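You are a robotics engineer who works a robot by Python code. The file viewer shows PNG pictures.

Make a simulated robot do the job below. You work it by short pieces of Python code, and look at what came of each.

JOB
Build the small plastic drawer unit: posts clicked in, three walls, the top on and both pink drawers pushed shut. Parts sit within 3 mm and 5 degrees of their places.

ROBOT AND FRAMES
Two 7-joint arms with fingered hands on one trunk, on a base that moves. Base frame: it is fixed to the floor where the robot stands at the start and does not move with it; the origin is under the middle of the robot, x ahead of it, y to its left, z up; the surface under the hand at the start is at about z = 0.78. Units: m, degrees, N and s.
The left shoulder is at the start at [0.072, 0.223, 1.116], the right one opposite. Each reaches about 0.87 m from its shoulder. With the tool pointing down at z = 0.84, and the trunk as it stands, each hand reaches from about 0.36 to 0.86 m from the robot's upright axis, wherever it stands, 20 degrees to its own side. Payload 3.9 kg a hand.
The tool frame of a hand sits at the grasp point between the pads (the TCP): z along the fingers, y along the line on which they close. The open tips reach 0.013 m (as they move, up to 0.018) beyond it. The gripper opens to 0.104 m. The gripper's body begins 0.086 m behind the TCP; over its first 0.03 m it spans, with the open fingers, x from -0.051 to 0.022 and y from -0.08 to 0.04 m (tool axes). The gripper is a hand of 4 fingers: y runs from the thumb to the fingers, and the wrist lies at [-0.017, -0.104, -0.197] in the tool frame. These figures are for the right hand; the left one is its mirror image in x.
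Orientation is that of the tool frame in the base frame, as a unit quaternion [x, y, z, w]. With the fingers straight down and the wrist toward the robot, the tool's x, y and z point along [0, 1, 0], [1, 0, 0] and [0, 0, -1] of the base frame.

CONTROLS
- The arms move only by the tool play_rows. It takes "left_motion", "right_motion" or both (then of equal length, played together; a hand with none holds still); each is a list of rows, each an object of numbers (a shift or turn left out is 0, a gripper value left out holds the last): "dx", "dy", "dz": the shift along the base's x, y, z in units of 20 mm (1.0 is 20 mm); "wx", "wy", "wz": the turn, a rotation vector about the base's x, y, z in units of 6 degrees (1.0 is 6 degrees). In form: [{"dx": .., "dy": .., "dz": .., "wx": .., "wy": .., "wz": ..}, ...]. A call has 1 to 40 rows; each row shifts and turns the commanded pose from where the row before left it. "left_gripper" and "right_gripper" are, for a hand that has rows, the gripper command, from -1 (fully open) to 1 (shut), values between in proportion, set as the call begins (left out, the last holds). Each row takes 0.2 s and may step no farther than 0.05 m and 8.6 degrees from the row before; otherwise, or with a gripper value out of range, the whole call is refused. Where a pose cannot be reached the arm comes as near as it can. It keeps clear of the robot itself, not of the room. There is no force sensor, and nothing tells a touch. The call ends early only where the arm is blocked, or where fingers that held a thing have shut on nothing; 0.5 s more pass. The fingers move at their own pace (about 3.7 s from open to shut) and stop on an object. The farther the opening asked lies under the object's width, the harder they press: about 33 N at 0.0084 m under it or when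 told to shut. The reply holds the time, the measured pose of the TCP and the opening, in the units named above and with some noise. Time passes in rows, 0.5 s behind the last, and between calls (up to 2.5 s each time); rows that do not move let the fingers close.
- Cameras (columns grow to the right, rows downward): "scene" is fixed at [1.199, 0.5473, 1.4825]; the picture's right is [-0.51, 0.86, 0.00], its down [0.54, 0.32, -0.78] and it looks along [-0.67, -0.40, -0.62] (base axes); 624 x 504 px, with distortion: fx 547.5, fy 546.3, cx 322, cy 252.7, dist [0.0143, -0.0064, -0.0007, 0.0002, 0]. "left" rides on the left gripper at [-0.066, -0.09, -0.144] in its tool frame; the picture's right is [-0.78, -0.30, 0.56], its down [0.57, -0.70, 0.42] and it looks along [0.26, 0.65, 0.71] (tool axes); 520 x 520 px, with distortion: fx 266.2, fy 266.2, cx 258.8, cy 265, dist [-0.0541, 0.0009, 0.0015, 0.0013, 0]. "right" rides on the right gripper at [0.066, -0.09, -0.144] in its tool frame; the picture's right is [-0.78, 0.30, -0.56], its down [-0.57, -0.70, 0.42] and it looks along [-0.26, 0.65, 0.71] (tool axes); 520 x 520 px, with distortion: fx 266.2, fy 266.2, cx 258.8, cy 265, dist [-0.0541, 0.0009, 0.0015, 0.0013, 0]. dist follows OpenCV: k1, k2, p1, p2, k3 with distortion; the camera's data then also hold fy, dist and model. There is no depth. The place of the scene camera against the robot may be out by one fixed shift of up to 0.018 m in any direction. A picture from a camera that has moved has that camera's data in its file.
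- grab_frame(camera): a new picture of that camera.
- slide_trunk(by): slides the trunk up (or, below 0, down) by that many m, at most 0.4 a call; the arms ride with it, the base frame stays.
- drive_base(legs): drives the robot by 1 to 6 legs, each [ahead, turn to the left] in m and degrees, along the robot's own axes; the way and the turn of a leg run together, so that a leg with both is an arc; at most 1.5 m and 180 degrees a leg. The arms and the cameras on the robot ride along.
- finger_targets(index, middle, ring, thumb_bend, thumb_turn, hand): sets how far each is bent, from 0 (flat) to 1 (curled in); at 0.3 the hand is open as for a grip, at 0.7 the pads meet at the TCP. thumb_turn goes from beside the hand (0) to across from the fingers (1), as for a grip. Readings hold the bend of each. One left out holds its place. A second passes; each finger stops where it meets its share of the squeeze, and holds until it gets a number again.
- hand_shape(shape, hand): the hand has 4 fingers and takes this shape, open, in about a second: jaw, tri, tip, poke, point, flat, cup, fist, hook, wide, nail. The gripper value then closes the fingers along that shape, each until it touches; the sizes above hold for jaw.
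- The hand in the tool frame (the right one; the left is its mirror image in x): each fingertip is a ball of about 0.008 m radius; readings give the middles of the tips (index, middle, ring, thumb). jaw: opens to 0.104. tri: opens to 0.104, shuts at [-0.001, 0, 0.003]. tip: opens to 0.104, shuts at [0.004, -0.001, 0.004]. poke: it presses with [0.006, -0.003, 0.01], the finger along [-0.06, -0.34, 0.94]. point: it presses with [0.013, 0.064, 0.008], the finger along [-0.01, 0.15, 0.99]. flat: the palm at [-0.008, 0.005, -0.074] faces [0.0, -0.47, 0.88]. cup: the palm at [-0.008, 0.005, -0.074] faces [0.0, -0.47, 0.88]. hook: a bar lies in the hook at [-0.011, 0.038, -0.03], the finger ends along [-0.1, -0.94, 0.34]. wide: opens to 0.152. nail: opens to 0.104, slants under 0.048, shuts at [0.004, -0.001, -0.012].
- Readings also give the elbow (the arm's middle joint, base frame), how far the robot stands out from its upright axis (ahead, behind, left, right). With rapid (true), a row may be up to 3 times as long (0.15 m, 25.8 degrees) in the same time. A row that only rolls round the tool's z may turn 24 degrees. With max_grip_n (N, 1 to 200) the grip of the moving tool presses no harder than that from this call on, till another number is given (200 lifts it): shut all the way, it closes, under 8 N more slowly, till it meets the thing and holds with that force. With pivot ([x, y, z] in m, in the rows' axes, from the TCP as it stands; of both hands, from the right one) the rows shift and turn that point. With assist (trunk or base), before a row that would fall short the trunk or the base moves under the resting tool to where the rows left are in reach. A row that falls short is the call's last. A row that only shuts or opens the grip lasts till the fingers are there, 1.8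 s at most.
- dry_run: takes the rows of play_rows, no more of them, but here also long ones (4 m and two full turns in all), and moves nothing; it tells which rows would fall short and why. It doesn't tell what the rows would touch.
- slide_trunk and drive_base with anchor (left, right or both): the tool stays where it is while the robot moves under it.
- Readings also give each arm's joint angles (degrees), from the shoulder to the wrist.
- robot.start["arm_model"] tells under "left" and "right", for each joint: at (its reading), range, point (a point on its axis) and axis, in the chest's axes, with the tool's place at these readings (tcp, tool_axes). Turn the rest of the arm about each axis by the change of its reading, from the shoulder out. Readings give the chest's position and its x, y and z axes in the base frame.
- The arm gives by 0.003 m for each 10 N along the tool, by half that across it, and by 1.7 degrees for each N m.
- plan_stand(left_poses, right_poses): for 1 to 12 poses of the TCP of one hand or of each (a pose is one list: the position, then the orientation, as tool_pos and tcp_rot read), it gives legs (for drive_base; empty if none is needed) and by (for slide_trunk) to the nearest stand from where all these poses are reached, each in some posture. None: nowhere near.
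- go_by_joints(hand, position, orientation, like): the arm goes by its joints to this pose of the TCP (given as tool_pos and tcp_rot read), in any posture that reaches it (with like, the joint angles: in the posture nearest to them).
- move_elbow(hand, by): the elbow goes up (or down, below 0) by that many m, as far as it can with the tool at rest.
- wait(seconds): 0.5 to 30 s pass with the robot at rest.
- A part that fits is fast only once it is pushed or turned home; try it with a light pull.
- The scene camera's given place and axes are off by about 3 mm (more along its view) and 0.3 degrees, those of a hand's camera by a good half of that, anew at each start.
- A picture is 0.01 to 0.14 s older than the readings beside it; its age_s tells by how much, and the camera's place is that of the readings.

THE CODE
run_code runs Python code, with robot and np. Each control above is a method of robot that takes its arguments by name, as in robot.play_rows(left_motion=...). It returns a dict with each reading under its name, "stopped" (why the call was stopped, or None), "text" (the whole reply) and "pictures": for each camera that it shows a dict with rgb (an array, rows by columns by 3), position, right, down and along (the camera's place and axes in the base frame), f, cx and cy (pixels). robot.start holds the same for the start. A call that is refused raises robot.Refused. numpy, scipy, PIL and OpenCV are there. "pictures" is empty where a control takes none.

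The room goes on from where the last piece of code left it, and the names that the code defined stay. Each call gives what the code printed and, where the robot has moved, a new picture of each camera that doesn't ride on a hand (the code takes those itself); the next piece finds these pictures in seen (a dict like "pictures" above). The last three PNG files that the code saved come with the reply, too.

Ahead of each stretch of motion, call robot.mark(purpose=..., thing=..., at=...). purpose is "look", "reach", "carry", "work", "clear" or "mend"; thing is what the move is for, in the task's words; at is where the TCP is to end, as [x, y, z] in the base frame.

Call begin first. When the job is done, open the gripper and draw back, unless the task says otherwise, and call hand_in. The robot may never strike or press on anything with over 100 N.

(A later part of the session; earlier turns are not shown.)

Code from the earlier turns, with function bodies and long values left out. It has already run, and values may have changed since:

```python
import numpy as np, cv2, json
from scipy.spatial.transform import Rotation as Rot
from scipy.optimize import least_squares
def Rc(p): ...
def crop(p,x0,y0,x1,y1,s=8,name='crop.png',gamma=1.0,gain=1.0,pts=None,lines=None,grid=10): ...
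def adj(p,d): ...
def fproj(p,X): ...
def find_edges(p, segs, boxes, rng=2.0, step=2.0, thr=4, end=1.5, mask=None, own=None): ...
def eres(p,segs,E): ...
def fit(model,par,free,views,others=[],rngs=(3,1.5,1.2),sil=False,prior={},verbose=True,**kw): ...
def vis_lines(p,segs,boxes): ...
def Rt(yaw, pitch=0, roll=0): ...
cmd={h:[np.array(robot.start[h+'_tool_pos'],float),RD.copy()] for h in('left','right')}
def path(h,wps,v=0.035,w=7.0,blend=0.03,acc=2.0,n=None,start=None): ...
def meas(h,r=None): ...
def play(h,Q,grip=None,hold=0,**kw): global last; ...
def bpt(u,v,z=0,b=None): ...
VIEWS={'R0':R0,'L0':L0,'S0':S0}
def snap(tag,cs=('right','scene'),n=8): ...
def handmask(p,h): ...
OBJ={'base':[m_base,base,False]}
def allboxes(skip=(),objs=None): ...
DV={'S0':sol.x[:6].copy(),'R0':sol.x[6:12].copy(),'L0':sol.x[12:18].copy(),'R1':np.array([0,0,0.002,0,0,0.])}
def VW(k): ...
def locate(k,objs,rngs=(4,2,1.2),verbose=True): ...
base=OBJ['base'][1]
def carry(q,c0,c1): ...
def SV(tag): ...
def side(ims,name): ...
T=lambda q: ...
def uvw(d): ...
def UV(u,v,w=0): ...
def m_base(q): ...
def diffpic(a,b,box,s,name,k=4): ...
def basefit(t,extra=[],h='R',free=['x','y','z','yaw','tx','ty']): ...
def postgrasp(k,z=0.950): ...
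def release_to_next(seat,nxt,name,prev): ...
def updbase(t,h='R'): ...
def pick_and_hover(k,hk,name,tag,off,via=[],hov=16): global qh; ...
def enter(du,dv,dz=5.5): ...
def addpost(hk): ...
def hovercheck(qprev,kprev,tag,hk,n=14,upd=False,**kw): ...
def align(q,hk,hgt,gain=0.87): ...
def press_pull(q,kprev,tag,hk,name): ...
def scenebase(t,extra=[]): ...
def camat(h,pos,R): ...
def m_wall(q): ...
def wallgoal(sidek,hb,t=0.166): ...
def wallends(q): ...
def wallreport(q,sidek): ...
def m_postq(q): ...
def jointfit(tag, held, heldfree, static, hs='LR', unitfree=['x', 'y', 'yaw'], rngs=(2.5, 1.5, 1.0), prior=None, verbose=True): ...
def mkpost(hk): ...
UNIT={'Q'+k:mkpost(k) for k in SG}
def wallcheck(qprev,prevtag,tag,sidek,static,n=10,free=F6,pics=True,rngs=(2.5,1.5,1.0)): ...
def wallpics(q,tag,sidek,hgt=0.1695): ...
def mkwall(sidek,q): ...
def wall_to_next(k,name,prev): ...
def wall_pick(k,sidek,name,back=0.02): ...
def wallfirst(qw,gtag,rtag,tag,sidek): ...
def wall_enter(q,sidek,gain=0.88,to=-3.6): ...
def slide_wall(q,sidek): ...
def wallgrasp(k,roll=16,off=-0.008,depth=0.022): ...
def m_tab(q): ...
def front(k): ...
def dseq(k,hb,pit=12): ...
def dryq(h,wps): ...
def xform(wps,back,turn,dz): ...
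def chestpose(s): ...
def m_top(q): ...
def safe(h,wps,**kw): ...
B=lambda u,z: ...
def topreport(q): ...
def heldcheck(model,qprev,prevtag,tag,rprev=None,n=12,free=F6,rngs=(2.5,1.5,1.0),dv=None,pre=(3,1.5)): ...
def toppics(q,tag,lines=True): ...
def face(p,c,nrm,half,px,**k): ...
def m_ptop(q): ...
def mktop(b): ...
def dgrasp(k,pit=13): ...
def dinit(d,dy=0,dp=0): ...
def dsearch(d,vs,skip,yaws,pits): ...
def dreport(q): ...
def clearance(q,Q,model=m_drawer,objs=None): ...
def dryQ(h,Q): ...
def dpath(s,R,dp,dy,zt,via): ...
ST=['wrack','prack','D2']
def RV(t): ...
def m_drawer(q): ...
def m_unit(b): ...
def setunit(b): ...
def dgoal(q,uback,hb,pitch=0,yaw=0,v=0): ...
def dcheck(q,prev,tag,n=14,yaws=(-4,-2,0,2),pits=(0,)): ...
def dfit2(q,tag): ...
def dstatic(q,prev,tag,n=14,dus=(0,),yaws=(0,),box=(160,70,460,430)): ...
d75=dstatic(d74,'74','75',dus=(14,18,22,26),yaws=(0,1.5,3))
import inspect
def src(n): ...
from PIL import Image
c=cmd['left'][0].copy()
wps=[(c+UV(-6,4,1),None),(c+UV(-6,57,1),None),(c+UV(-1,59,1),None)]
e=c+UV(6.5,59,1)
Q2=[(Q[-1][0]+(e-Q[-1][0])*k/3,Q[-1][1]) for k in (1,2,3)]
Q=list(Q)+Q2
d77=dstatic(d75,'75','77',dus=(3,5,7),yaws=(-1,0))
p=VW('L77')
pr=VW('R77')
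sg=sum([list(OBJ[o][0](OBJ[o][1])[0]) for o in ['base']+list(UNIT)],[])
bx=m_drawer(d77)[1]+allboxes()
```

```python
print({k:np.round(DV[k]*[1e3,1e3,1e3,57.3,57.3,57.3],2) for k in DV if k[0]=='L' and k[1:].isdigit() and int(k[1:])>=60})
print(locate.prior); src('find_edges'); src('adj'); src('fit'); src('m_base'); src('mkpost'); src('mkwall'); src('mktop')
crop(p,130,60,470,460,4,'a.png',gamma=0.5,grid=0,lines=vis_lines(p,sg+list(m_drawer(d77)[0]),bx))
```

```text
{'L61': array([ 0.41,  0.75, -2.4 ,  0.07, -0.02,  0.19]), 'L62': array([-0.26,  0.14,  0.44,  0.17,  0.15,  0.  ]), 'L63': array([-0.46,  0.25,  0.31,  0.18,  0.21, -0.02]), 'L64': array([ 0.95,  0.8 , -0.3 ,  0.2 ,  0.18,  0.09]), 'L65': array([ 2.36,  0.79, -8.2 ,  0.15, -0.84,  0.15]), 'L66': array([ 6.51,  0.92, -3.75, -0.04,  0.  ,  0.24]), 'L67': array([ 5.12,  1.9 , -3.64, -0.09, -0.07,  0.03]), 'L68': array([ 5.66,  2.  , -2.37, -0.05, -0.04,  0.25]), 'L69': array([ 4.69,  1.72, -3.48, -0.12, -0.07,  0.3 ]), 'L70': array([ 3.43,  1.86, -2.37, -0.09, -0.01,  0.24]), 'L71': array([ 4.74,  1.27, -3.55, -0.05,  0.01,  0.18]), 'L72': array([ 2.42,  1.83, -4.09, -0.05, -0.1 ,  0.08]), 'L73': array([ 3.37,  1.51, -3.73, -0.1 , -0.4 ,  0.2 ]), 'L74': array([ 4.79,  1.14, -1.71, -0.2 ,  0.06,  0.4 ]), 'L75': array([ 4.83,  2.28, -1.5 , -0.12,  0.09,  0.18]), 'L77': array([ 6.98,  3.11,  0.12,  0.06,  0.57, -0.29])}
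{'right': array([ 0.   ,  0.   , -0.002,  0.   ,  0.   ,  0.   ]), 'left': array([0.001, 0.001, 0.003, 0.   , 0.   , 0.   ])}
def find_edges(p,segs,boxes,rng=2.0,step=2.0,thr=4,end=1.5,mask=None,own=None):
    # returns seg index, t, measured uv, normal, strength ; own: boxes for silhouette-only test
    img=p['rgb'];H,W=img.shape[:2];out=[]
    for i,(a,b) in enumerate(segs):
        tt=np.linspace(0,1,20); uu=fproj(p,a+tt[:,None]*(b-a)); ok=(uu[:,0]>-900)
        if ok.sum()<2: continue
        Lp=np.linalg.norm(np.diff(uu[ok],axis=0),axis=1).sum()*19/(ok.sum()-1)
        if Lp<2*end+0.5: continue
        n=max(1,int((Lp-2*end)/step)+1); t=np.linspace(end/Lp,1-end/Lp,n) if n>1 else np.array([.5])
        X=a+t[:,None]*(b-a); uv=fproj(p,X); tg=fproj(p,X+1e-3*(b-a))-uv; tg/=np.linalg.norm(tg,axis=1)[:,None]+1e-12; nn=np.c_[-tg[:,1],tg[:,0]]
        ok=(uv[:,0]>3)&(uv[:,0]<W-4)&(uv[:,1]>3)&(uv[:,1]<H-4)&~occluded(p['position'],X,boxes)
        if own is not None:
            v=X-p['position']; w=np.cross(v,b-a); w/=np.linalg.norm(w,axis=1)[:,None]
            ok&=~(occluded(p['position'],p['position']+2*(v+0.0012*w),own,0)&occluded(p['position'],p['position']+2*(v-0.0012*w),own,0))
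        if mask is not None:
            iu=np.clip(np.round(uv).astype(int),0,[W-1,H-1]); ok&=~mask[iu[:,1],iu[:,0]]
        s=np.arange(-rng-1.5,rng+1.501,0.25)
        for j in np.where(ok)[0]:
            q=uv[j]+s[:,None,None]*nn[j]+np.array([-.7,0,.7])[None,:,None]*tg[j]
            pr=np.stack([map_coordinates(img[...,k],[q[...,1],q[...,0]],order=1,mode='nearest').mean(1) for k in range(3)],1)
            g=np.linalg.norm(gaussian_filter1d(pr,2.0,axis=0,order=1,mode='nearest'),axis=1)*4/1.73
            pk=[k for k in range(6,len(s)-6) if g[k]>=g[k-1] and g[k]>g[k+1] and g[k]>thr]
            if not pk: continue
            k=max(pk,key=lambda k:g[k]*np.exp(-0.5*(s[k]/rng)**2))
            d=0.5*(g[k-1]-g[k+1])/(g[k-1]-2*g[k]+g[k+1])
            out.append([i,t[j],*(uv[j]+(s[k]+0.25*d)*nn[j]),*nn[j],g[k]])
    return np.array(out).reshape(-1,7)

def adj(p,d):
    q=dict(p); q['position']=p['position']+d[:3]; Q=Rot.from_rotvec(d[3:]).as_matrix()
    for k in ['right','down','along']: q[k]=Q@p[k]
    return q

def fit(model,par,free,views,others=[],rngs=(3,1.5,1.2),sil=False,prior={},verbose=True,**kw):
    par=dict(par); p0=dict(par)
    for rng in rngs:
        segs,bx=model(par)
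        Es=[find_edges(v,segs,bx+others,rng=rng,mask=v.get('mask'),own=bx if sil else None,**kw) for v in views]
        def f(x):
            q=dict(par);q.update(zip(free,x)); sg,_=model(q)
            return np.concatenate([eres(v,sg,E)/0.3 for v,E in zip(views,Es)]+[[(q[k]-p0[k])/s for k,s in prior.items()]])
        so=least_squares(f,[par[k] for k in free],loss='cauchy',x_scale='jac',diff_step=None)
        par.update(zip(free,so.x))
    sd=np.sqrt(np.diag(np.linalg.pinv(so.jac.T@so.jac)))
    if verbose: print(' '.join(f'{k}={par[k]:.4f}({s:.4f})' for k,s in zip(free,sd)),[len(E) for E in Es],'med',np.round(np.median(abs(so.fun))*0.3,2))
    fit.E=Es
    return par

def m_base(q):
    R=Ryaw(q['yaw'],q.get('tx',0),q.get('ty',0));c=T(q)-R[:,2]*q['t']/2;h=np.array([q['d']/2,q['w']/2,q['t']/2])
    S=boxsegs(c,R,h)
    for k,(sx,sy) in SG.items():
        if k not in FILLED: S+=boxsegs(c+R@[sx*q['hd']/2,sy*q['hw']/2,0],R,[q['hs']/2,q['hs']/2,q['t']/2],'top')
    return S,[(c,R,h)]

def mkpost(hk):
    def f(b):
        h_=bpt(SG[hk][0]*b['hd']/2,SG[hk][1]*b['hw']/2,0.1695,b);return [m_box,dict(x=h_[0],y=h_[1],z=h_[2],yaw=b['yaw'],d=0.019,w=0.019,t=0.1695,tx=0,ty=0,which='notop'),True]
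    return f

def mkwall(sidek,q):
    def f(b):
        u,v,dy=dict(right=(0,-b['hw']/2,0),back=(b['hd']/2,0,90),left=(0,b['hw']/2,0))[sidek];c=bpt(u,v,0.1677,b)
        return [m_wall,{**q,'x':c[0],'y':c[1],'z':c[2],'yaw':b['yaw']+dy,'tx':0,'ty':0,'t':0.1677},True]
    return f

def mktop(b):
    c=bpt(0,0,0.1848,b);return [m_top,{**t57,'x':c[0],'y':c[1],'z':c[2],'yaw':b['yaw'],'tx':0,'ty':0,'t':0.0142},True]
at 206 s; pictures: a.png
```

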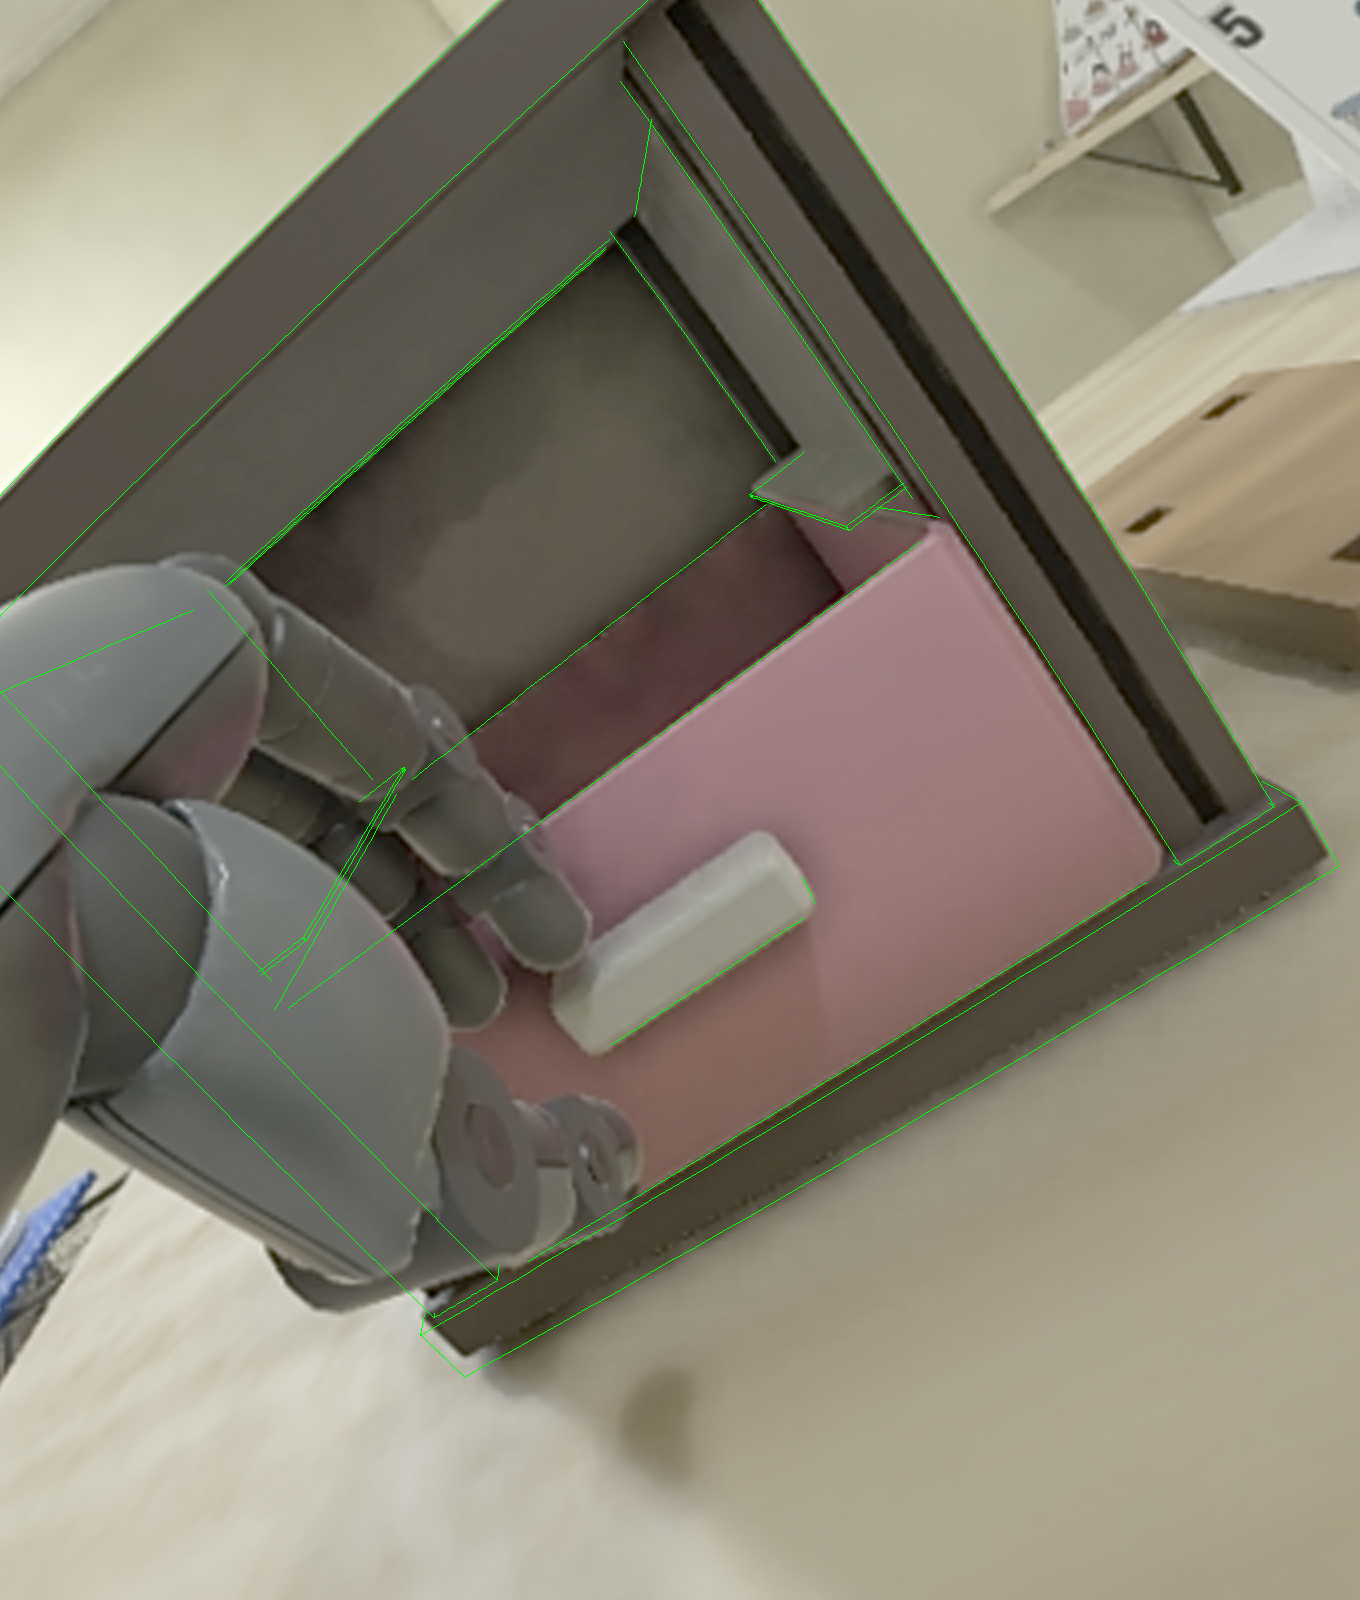

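```python
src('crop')
def locate2(k,pts=[],rngs=(5,3,2,1.2),d=None,held=None,verbose=True):
    h='left';p=VIEWS[k]
    if 'mask' not in p: p['mask']=handmask(p,h)
    d0=locate.prior[h].copy(); R=meas(h,p['state'])[1]; d0=np.r_[R@d0[:3],R@d0[3:]]; d=d0.copy() if d is None else d.copy()
    bx=allboxes()+(sum([m_drawer(q)[1] for q in held],[]) if held else [])
    for rng in rngs:
        q=adj(p,d);Es=[]
        for o in ST+['base']+list(UNIT):
            sg,b=OBJ[o][0](OBJ[o][1]); sg=[s for s in sg if max(s[0][2],s[1][2])>base['z']-0.010]
            Es.append((sg,find_edges(q,sg,bx,rng=rng,step=2.5,mask=p['mask'],own=b if OBJ[o][2] or o=='base' else None)))
        def f(x):
            q=adj(p,x);return np.concatenate([eres(q,sg,E)/0.3 for sg,E in Es]+[(x[:3]-d0[:3])/0.0015,(x[3:]-d0[3:])/np.radians(0.15)]+[np.repeat((fproj(q,[X])[0]-uv)/0.6,8) for X,uv in pts])
        so=least_squares(f,d,loss='cauchy',f_scale=max(1,rng/1.2)*1.5,x_scale='jac');d=so.x
    DV[k]=d
    if verbose: print(k,'corr',np.round(d*[1e3,1e3,1e3,57.3,57.3,57.3],2),'prior',np.round(d0[:3]*1e3,1),[len(E) for s,E in Es],'med',round(np.median(abs(so.fun))*0.3,2),[np.round(fproj(adj(p,d),[X])[0]-uv,1) for X,uv in pts])
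    return adj(p,d)
D_,W_,T_=base['d']/2,base['w']/2,base['t']
pts=[(bpt(-D_,W_,0),(235.5,388.75)),(bpt(-D_,W_,-T_),(245.75,398.75)),(bpt(-D_,-W_,0),(452.5,258.1)),(bpt(-D_,-W_,-T_),(461.6,273.2))]
p=locate2('L77',[],held=[d77])
p=locate2('L77',pts,held=[d77])
d77=dfit2(carry(d77,(np.zeros(3),np.eye(3)),(UV(-3,0,-1),np.eye(3))),'77')
crop(p,130,60,470,460,4,'a.png',gamma=0.5,grid=0,lines=vis_lines(p,sg+list(m_drawer(d77)[0]),m_drawer(d77)[1]+allboxes()))
```

```text
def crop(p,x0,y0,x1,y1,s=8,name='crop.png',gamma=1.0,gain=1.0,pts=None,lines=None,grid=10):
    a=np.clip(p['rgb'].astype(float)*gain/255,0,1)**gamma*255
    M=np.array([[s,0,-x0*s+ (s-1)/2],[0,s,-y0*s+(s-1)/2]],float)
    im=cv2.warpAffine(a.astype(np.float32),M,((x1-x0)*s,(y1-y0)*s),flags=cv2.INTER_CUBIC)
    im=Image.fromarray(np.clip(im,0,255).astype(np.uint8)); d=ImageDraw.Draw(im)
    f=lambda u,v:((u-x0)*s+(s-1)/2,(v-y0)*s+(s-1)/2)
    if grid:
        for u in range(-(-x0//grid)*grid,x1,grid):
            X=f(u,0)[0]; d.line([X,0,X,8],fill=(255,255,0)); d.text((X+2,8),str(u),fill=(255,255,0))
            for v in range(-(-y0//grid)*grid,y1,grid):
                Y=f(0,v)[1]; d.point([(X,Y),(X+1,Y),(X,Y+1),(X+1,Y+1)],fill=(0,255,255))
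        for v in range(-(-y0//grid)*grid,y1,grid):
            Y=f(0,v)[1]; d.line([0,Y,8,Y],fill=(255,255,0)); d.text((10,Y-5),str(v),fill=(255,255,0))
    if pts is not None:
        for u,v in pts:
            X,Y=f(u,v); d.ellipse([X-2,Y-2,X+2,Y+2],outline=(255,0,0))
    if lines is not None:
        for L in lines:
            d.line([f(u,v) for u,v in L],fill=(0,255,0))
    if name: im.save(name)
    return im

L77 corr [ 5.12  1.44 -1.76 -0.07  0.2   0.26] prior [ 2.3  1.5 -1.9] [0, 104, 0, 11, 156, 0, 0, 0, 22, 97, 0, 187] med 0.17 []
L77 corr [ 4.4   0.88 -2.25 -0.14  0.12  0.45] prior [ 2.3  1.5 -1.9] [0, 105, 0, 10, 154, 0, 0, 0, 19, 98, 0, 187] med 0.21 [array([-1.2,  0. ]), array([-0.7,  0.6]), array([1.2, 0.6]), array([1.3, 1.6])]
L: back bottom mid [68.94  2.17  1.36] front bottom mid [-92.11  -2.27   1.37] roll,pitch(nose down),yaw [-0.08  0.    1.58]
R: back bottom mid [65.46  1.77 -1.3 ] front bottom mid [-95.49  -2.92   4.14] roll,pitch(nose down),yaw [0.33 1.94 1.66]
at 206 s; pictures: a.png
```

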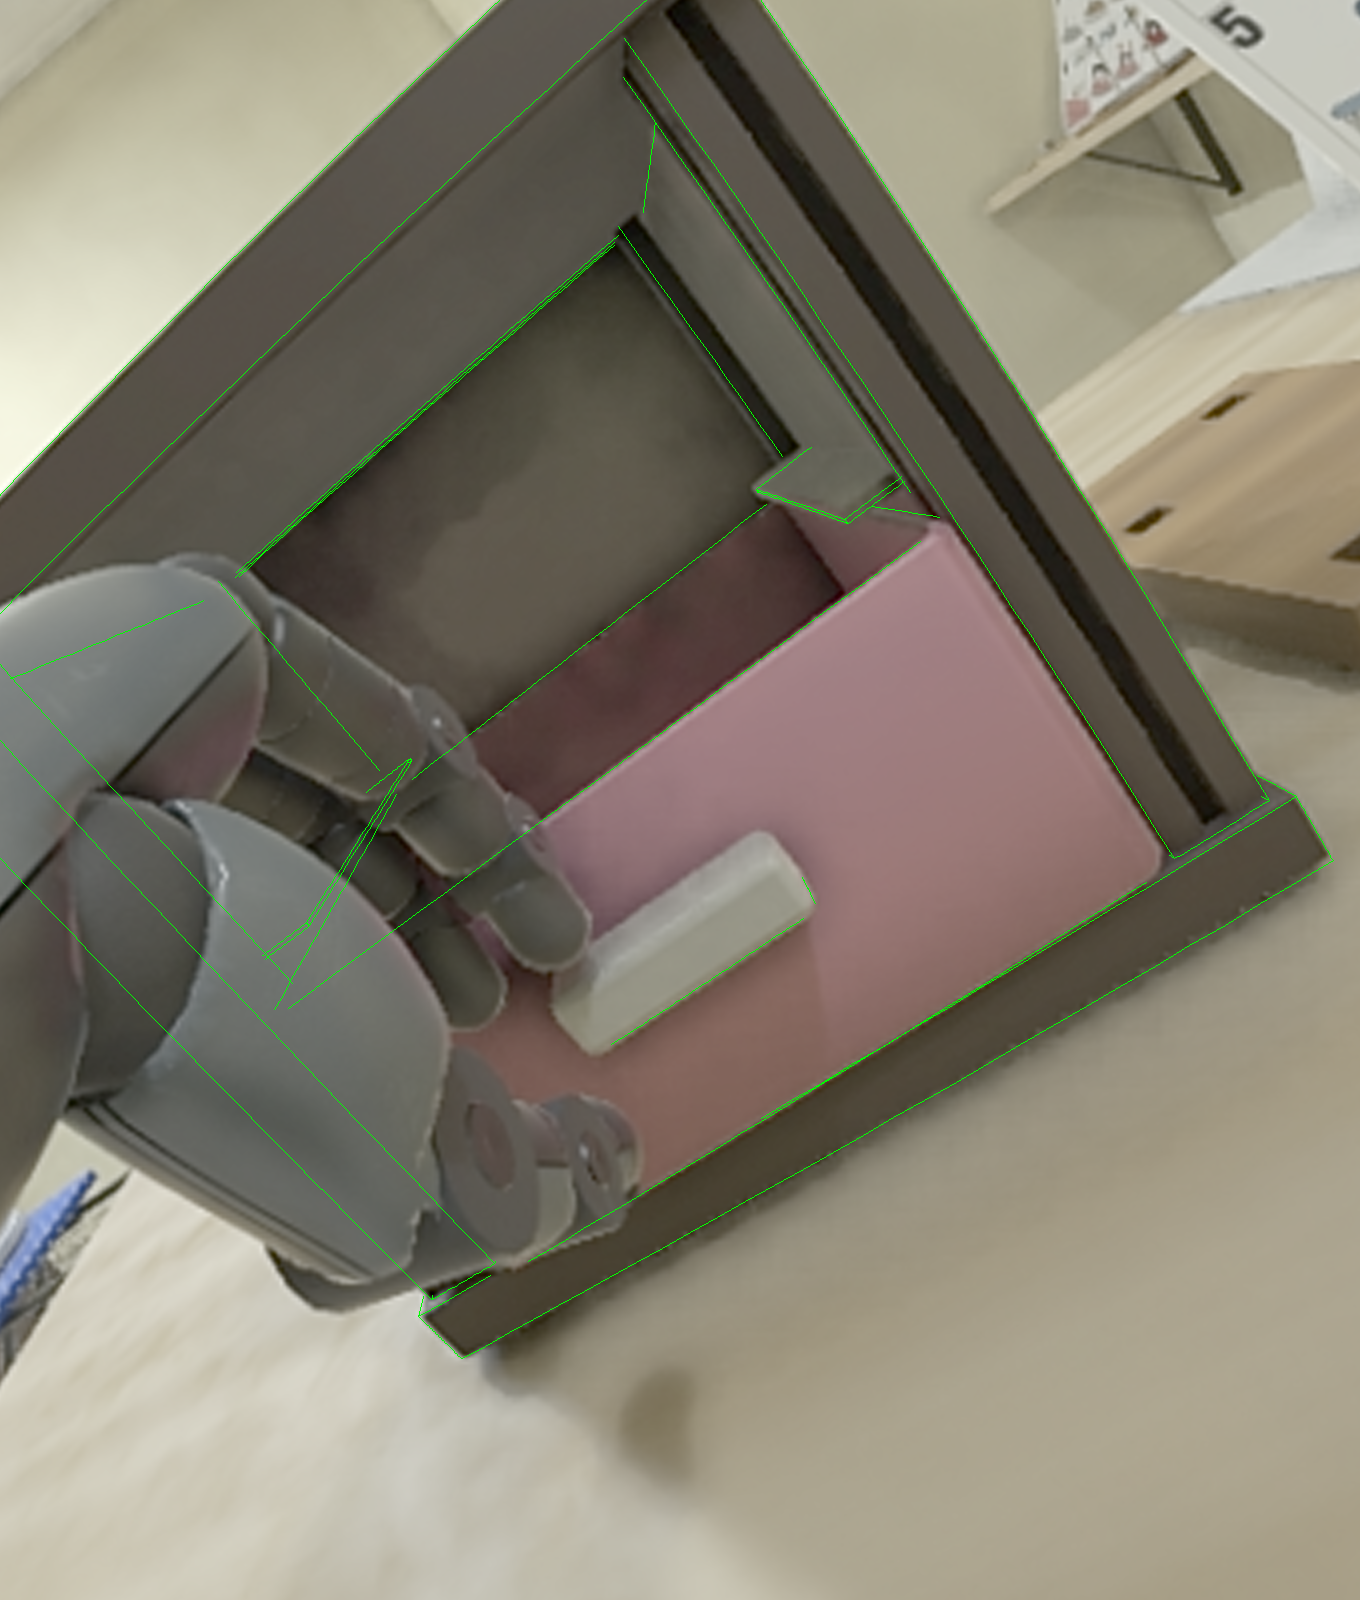

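```python
def umove(tag):
    b0=dict(base);b=fit(m_unit,base,['x','y','yaw'],[SV(tag)],[],sil=True,rngs=(4,2,1.2),verbose=False);b['x']+=0.0002;b['y']+=0.0001;b['yaw']+=0.06;setunit(b)
    print('unit',round(base['x'],4),round(base['y'],4),round(base['yaw'],2),'moved',uvw(T(base)-T(b0)))
def lin(h,e,n):
    c,R=cmd[h];return [(c+(e-c)*k/n,R) for k in range(n+1)]
def usegs(): return sum([list(OBJ[o][0](OBJ[o][1])[0]) for o in ['base']+list(UNIT)],[])
e=cmd['left'][0]+UV(6,0,0)
robot.mark(purpose='work',thing='lower pink drawer',at=[float(x) for x in e])
play('left',lin('left',e,3))
snap('78',n=14,cs=('left','scene','right'));umove('78')
DV['R78']=np.r_[VW('R77')['position']-VIEWS['R78']['position'],Rot.from_matrix(Rc(VW('R77')).T@Rc(VIEWS['R78'])).as_rotvec()]
q=carry(d77,(np.zeros(3),np.eye(3)),(UV(5.5,0,0),np.eye(3)))
p=locate2('L78',[],d=DV['L77'],held=[q],rngs=(3,2,1.2))
d78=dfit2(q,'78')
crop(p,130,60,480,460,4,'b.png',gamma=0.5,grid=0,lines=vis_lines(p,usegs()+list(m_drawer(d78)[0]),m_drawer(d78)[1]+allboxes()))
side([crop(p,360,230,480,350,7,None,gamma=0.5,grid=0),crop(VW('R78'),120,130,220,230,8,None,gamma=0.55,grid=0)],'c.png')
```

```text
t=206.6 left pos [0.3908 0.0834 0.8579] err mm [-1.6  0.1  2. ] rot err [ 0.2  -0.2   0.12] open 0.0234 stopped None
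unit 0.5132 0.0849 10.8 moved [1.31 0.13 0.  ]
L78 corr [ 4.6   0.92 -1.82 -0.08  0.13  0.38] prior [ 2.3  1.5 -1.9] [0, 102, 0, 13, 160, 0, 0, 0, 21, 96, 0, 189] med 0.18 []
L: back bottom mid [70.1   2.37  1.52] front bottom mid [-90.93  -2.9    1.61] roll,pitch(nose down),yaw [-0.02  0.03  1.87]
R: back bottom mid [65.88  1.52 -1.16] front bottom mid [-95.04  -4.01   4.43] roll,pitch(nose down),yaw [0.39 1.99 1.96]
at 207 s; pictures: scene, a.png, b.png, c.png
```

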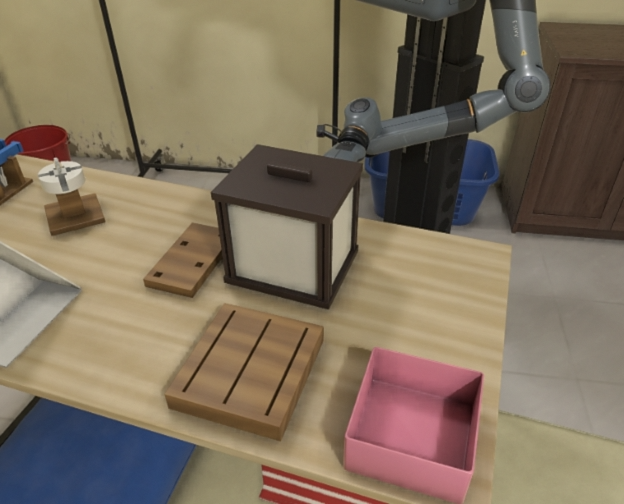

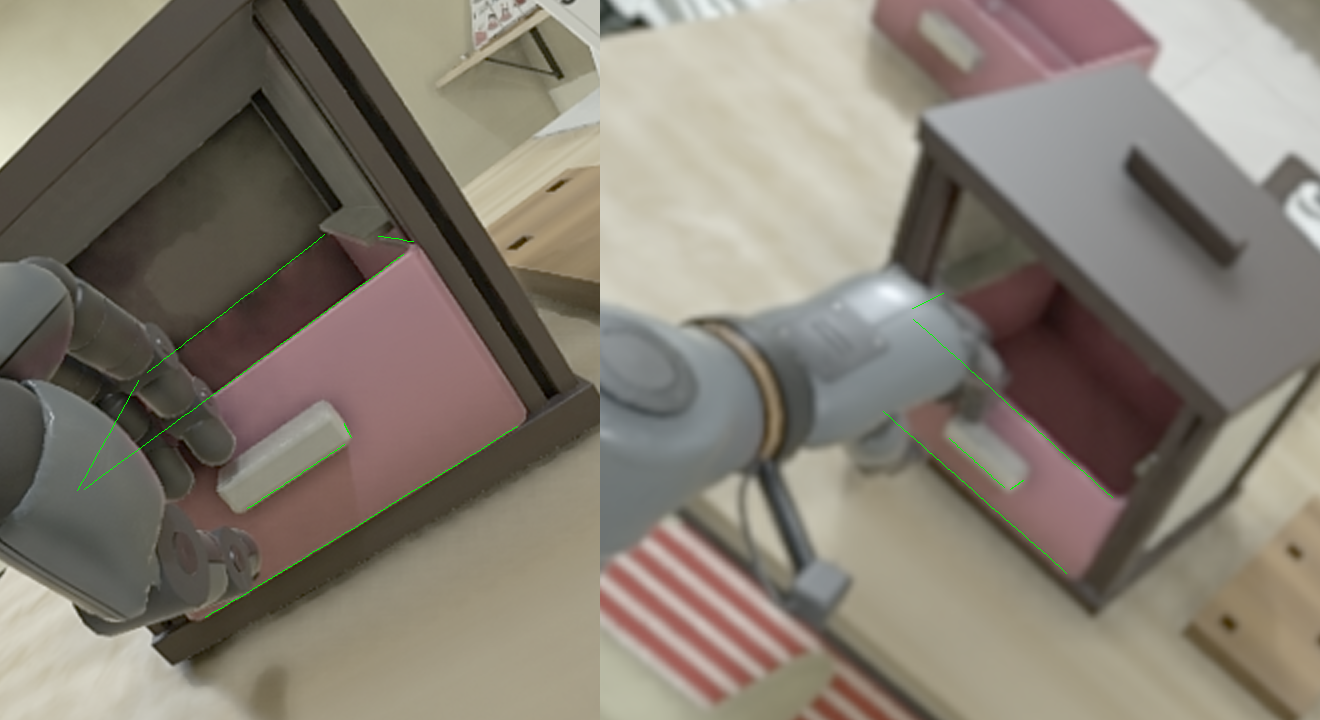

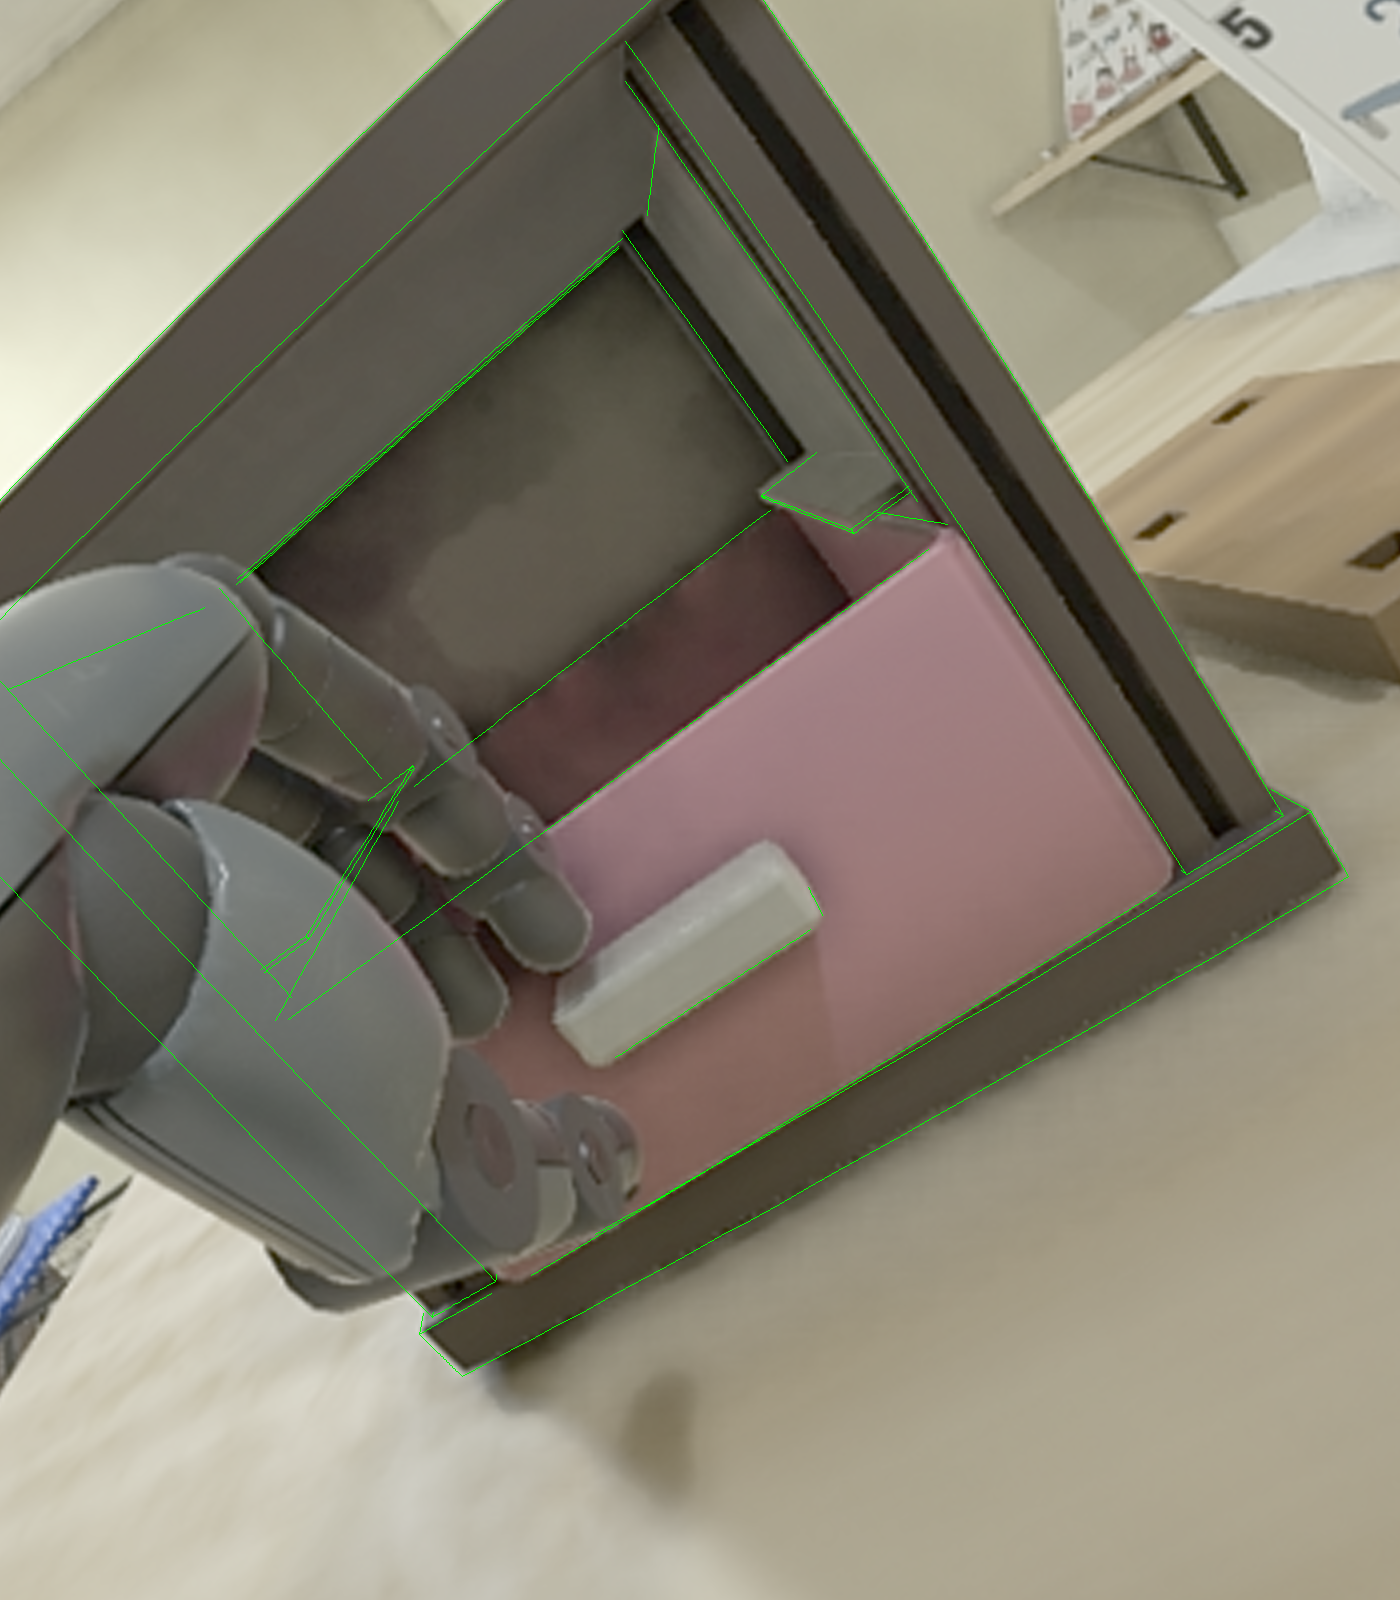

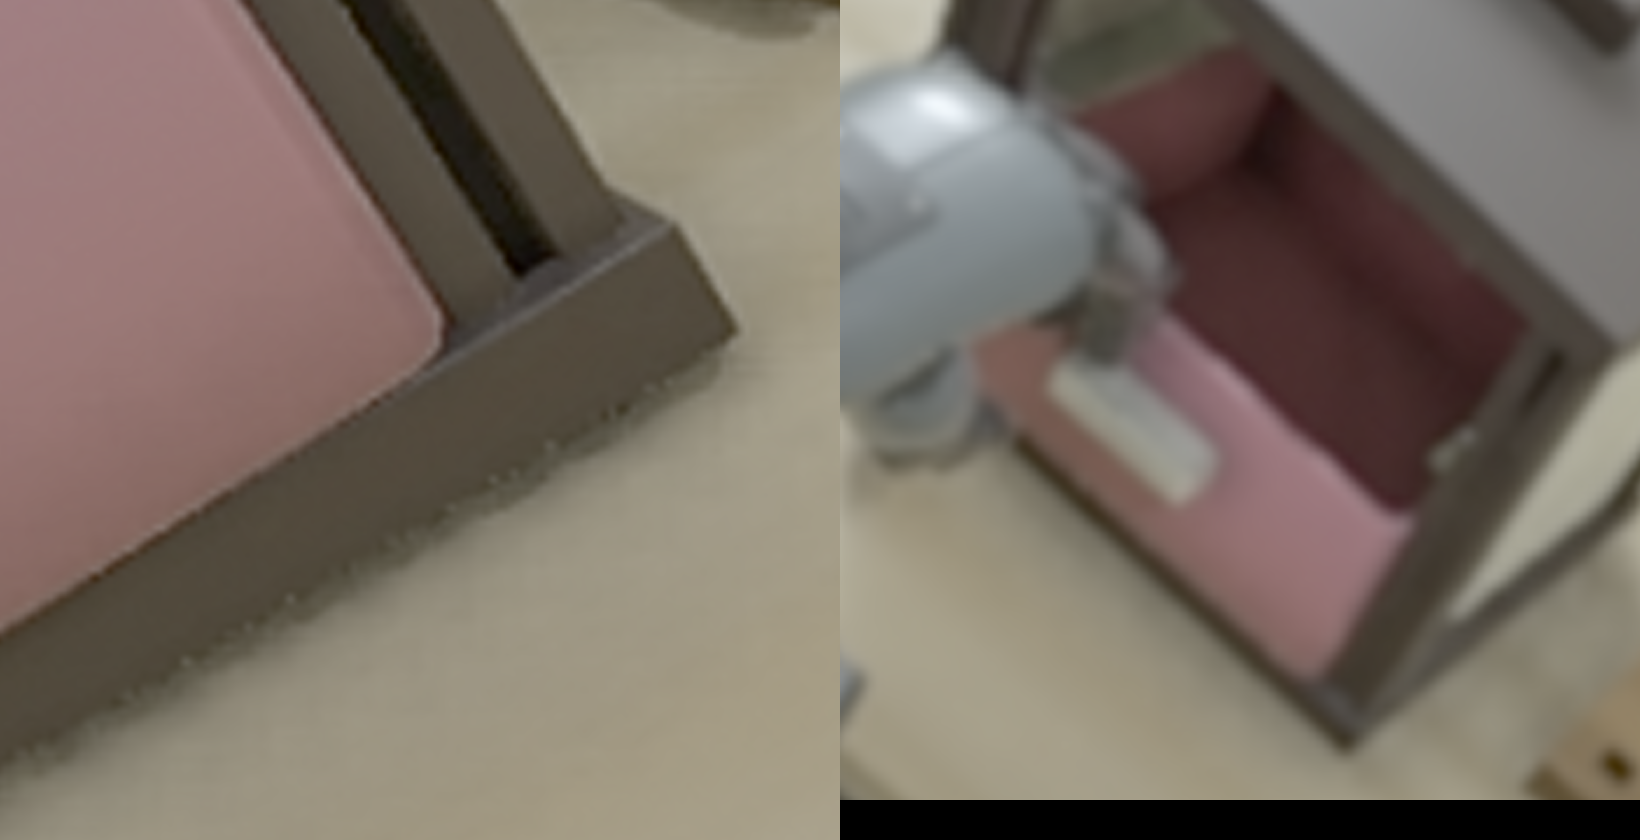

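```python
p=VIEWS['L78'];tl,Rl=meas('left',p['state'])
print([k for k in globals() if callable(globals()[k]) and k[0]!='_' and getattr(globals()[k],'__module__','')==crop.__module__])
from scipy.optimize import least_squares
def toolpt(uv,x):
    so=least_squares(lambda a:fproj(p,[tl+Rl@np.array([x,a[0],a[1]])])[0]-uv,[0.02,-0.03]);return np.round(so.x*1e3,1)
for nm,uv in dict(mcp0=(170,200),mcp=(185.5,200),mcp2=(200,211),pip=(240,232.5),dip=(264,260),tip=(277.5,290),end=(268,302),pad=(255,296)).items(): print(nm,toolpt(np.array(uv),-0.012),toolpt(np.array(uv),-0.016))
c=cmd['left'][0].copy(); print(uvw(c-bpt(0,0,0)))
for pit in (35,40,45):
    R=Rt(base['yaw'],pit)
    wps=[(bpt(-0.130,0.018,0.070),None),(bpt(-0.122,-0.045,0.085),R),(bpt(-0.092,-0.045,0.085),None),(bpt(-0.092,-0.045,0.061),None),(bpt(-0.103,-0.044,0.061),None)]
    Q=path('left',wps,v=0.016,blend=0.005,acc=3);print(pit,len(Q),dryQ('left',Q))
```

```text
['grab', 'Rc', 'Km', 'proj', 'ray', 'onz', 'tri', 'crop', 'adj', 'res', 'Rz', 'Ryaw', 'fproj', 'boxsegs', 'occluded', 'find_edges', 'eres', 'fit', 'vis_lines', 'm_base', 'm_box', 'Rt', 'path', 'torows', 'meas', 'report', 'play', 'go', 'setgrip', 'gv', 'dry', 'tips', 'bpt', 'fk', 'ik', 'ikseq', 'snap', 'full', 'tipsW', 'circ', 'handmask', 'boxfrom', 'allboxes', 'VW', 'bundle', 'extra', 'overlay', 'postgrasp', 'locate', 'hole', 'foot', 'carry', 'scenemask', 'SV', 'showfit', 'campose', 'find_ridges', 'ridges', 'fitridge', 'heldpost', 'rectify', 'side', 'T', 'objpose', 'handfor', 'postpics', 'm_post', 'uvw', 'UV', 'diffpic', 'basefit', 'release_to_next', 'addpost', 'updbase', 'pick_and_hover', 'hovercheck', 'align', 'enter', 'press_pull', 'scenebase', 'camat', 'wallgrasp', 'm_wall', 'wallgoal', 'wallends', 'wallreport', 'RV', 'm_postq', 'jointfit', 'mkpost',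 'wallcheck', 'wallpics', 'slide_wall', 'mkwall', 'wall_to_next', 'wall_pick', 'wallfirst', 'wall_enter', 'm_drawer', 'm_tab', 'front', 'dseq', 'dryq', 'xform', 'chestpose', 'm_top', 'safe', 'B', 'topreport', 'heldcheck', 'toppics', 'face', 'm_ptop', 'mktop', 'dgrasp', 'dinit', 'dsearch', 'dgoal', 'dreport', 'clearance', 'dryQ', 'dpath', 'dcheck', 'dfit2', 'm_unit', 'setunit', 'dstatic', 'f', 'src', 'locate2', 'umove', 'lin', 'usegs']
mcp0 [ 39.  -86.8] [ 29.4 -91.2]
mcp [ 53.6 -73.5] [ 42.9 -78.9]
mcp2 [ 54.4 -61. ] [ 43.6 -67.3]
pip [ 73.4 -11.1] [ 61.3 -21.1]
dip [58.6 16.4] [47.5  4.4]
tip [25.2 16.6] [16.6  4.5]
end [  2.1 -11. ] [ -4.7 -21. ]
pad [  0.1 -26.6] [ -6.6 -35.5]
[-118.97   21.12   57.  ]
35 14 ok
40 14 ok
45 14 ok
at 207 s; pictures: scene
```

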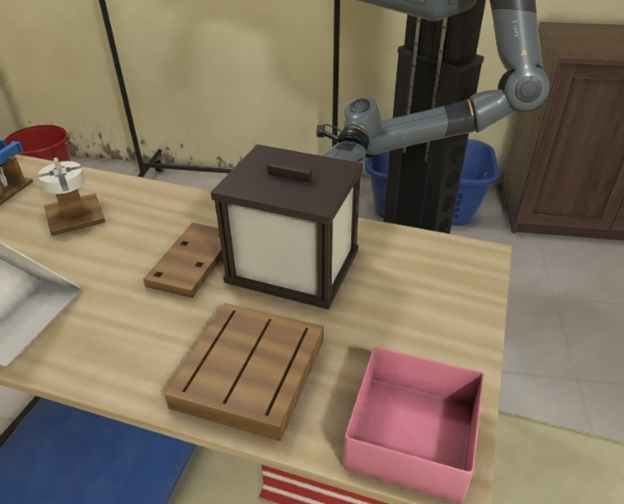

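```python
R=Rt(base['yaw'],42)
wps=[(bpt(-0.128,0.018,0.068),None),(bpt(-0.120,-0.030,0.085),R),(bpt(-0.092,-0.045,0.085),None),(bpt(-0.092,-0.045,0.061),None)]
Q=list(path('left',wps,v=0.016,blend=0.006,acc=3))
e=bpt(-0.1025,-0.0435,0.061);Q+=[(Q[-1][0]+(e-Q[-1][0])*k/3,R) for k in (1,2,3)]
print([tuple(np.round(uvw(q[0]-bpt(0,0,0))).astype(int).tolist()) for q in Q]);assert dryQ('left',Q)=='ok'
robot.mark(purpose='mend',thing='lower pink drawer',at=[float(x) for x in e])
play('left',Q)
def dstat2(q,prev,tag,du=0,dy=0,others=[]):
    snap(tag,n=14,cs=('left','scene','right'));umove(tag)
    DV['R'+tag]=np.r_[VW('R'+prev)['position']-VIEWS['R'+tag]['position'],Rot.from_matrix(Rc(VW('R'+prev)).T@Rc(VIEWS['R'+tag])).as_rotvec()]
    q=carry(dinit(q,dy,0),(np.zeros(3),np.eye(3)),(UV(du,0,0),np.eye(3)))
    p=locate2('L'+tag,[],d=DV['L'+prev],held=[q]+others,rngs=(4,3,2,1.2))
    d=dfit2(q,tag)
    crop(p,130,20,510,460,3,'b.png',gamma=0.5,grid=0,lines=vis_lines(p,usegs()+list(m_drawer(d)[0]),m_drawer(d)[1]+allboxes()))
    return d
d79=dstat2(d78,'78','79',-3,-0.8)
```

```text
[(-119, 21, 57), (-121, 21, 59), (-125, 19, 65), (-127, 10, 71), (-124, -4, 76), (-122, -18, 81), (-117, -31, 85), (-104, -38, 85), (-93, -45, 83), (-92, -45, 71), (-92, -45, 64), (-92, -45, 61), (-96, -44, 61), (-99, -44, 61), (-102, -44, 61)]
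t=209.8 left pos [0.4209 0.0226 0.8605] err mm [ 0.2 -0.4  0.6] rot err [0.07 0.22 0.28] open 0.0245 stopped None
unit 0.5152 0.0855 10.48 moved [2.   0.22 0.  ]
L79 corr [ 3.79  2.09 -0.45 -0.18  0.19  0.05] prior [ 2.5  1.5 -1.6] [0, 152, 0, 51, 213, 33, 110, 0, 4, 28, 0, 146] med 0.19 []
L: back bottom mid [64.85 -1.95  1.3 ] front bottom mid [-96.25  -1.4    1.83] roll,pitch(nose down),yaw [ 0.1   0.19 -0.2 ]
R: back bottom mid [64.08  0.87  1.3 ] front bottom mid [-97.03   0.03   1.84] roll,pitch(nose down),yaw [0.09 0.19 0.3 ]
at 210 s; pictures: scene, a.png, b.png
```

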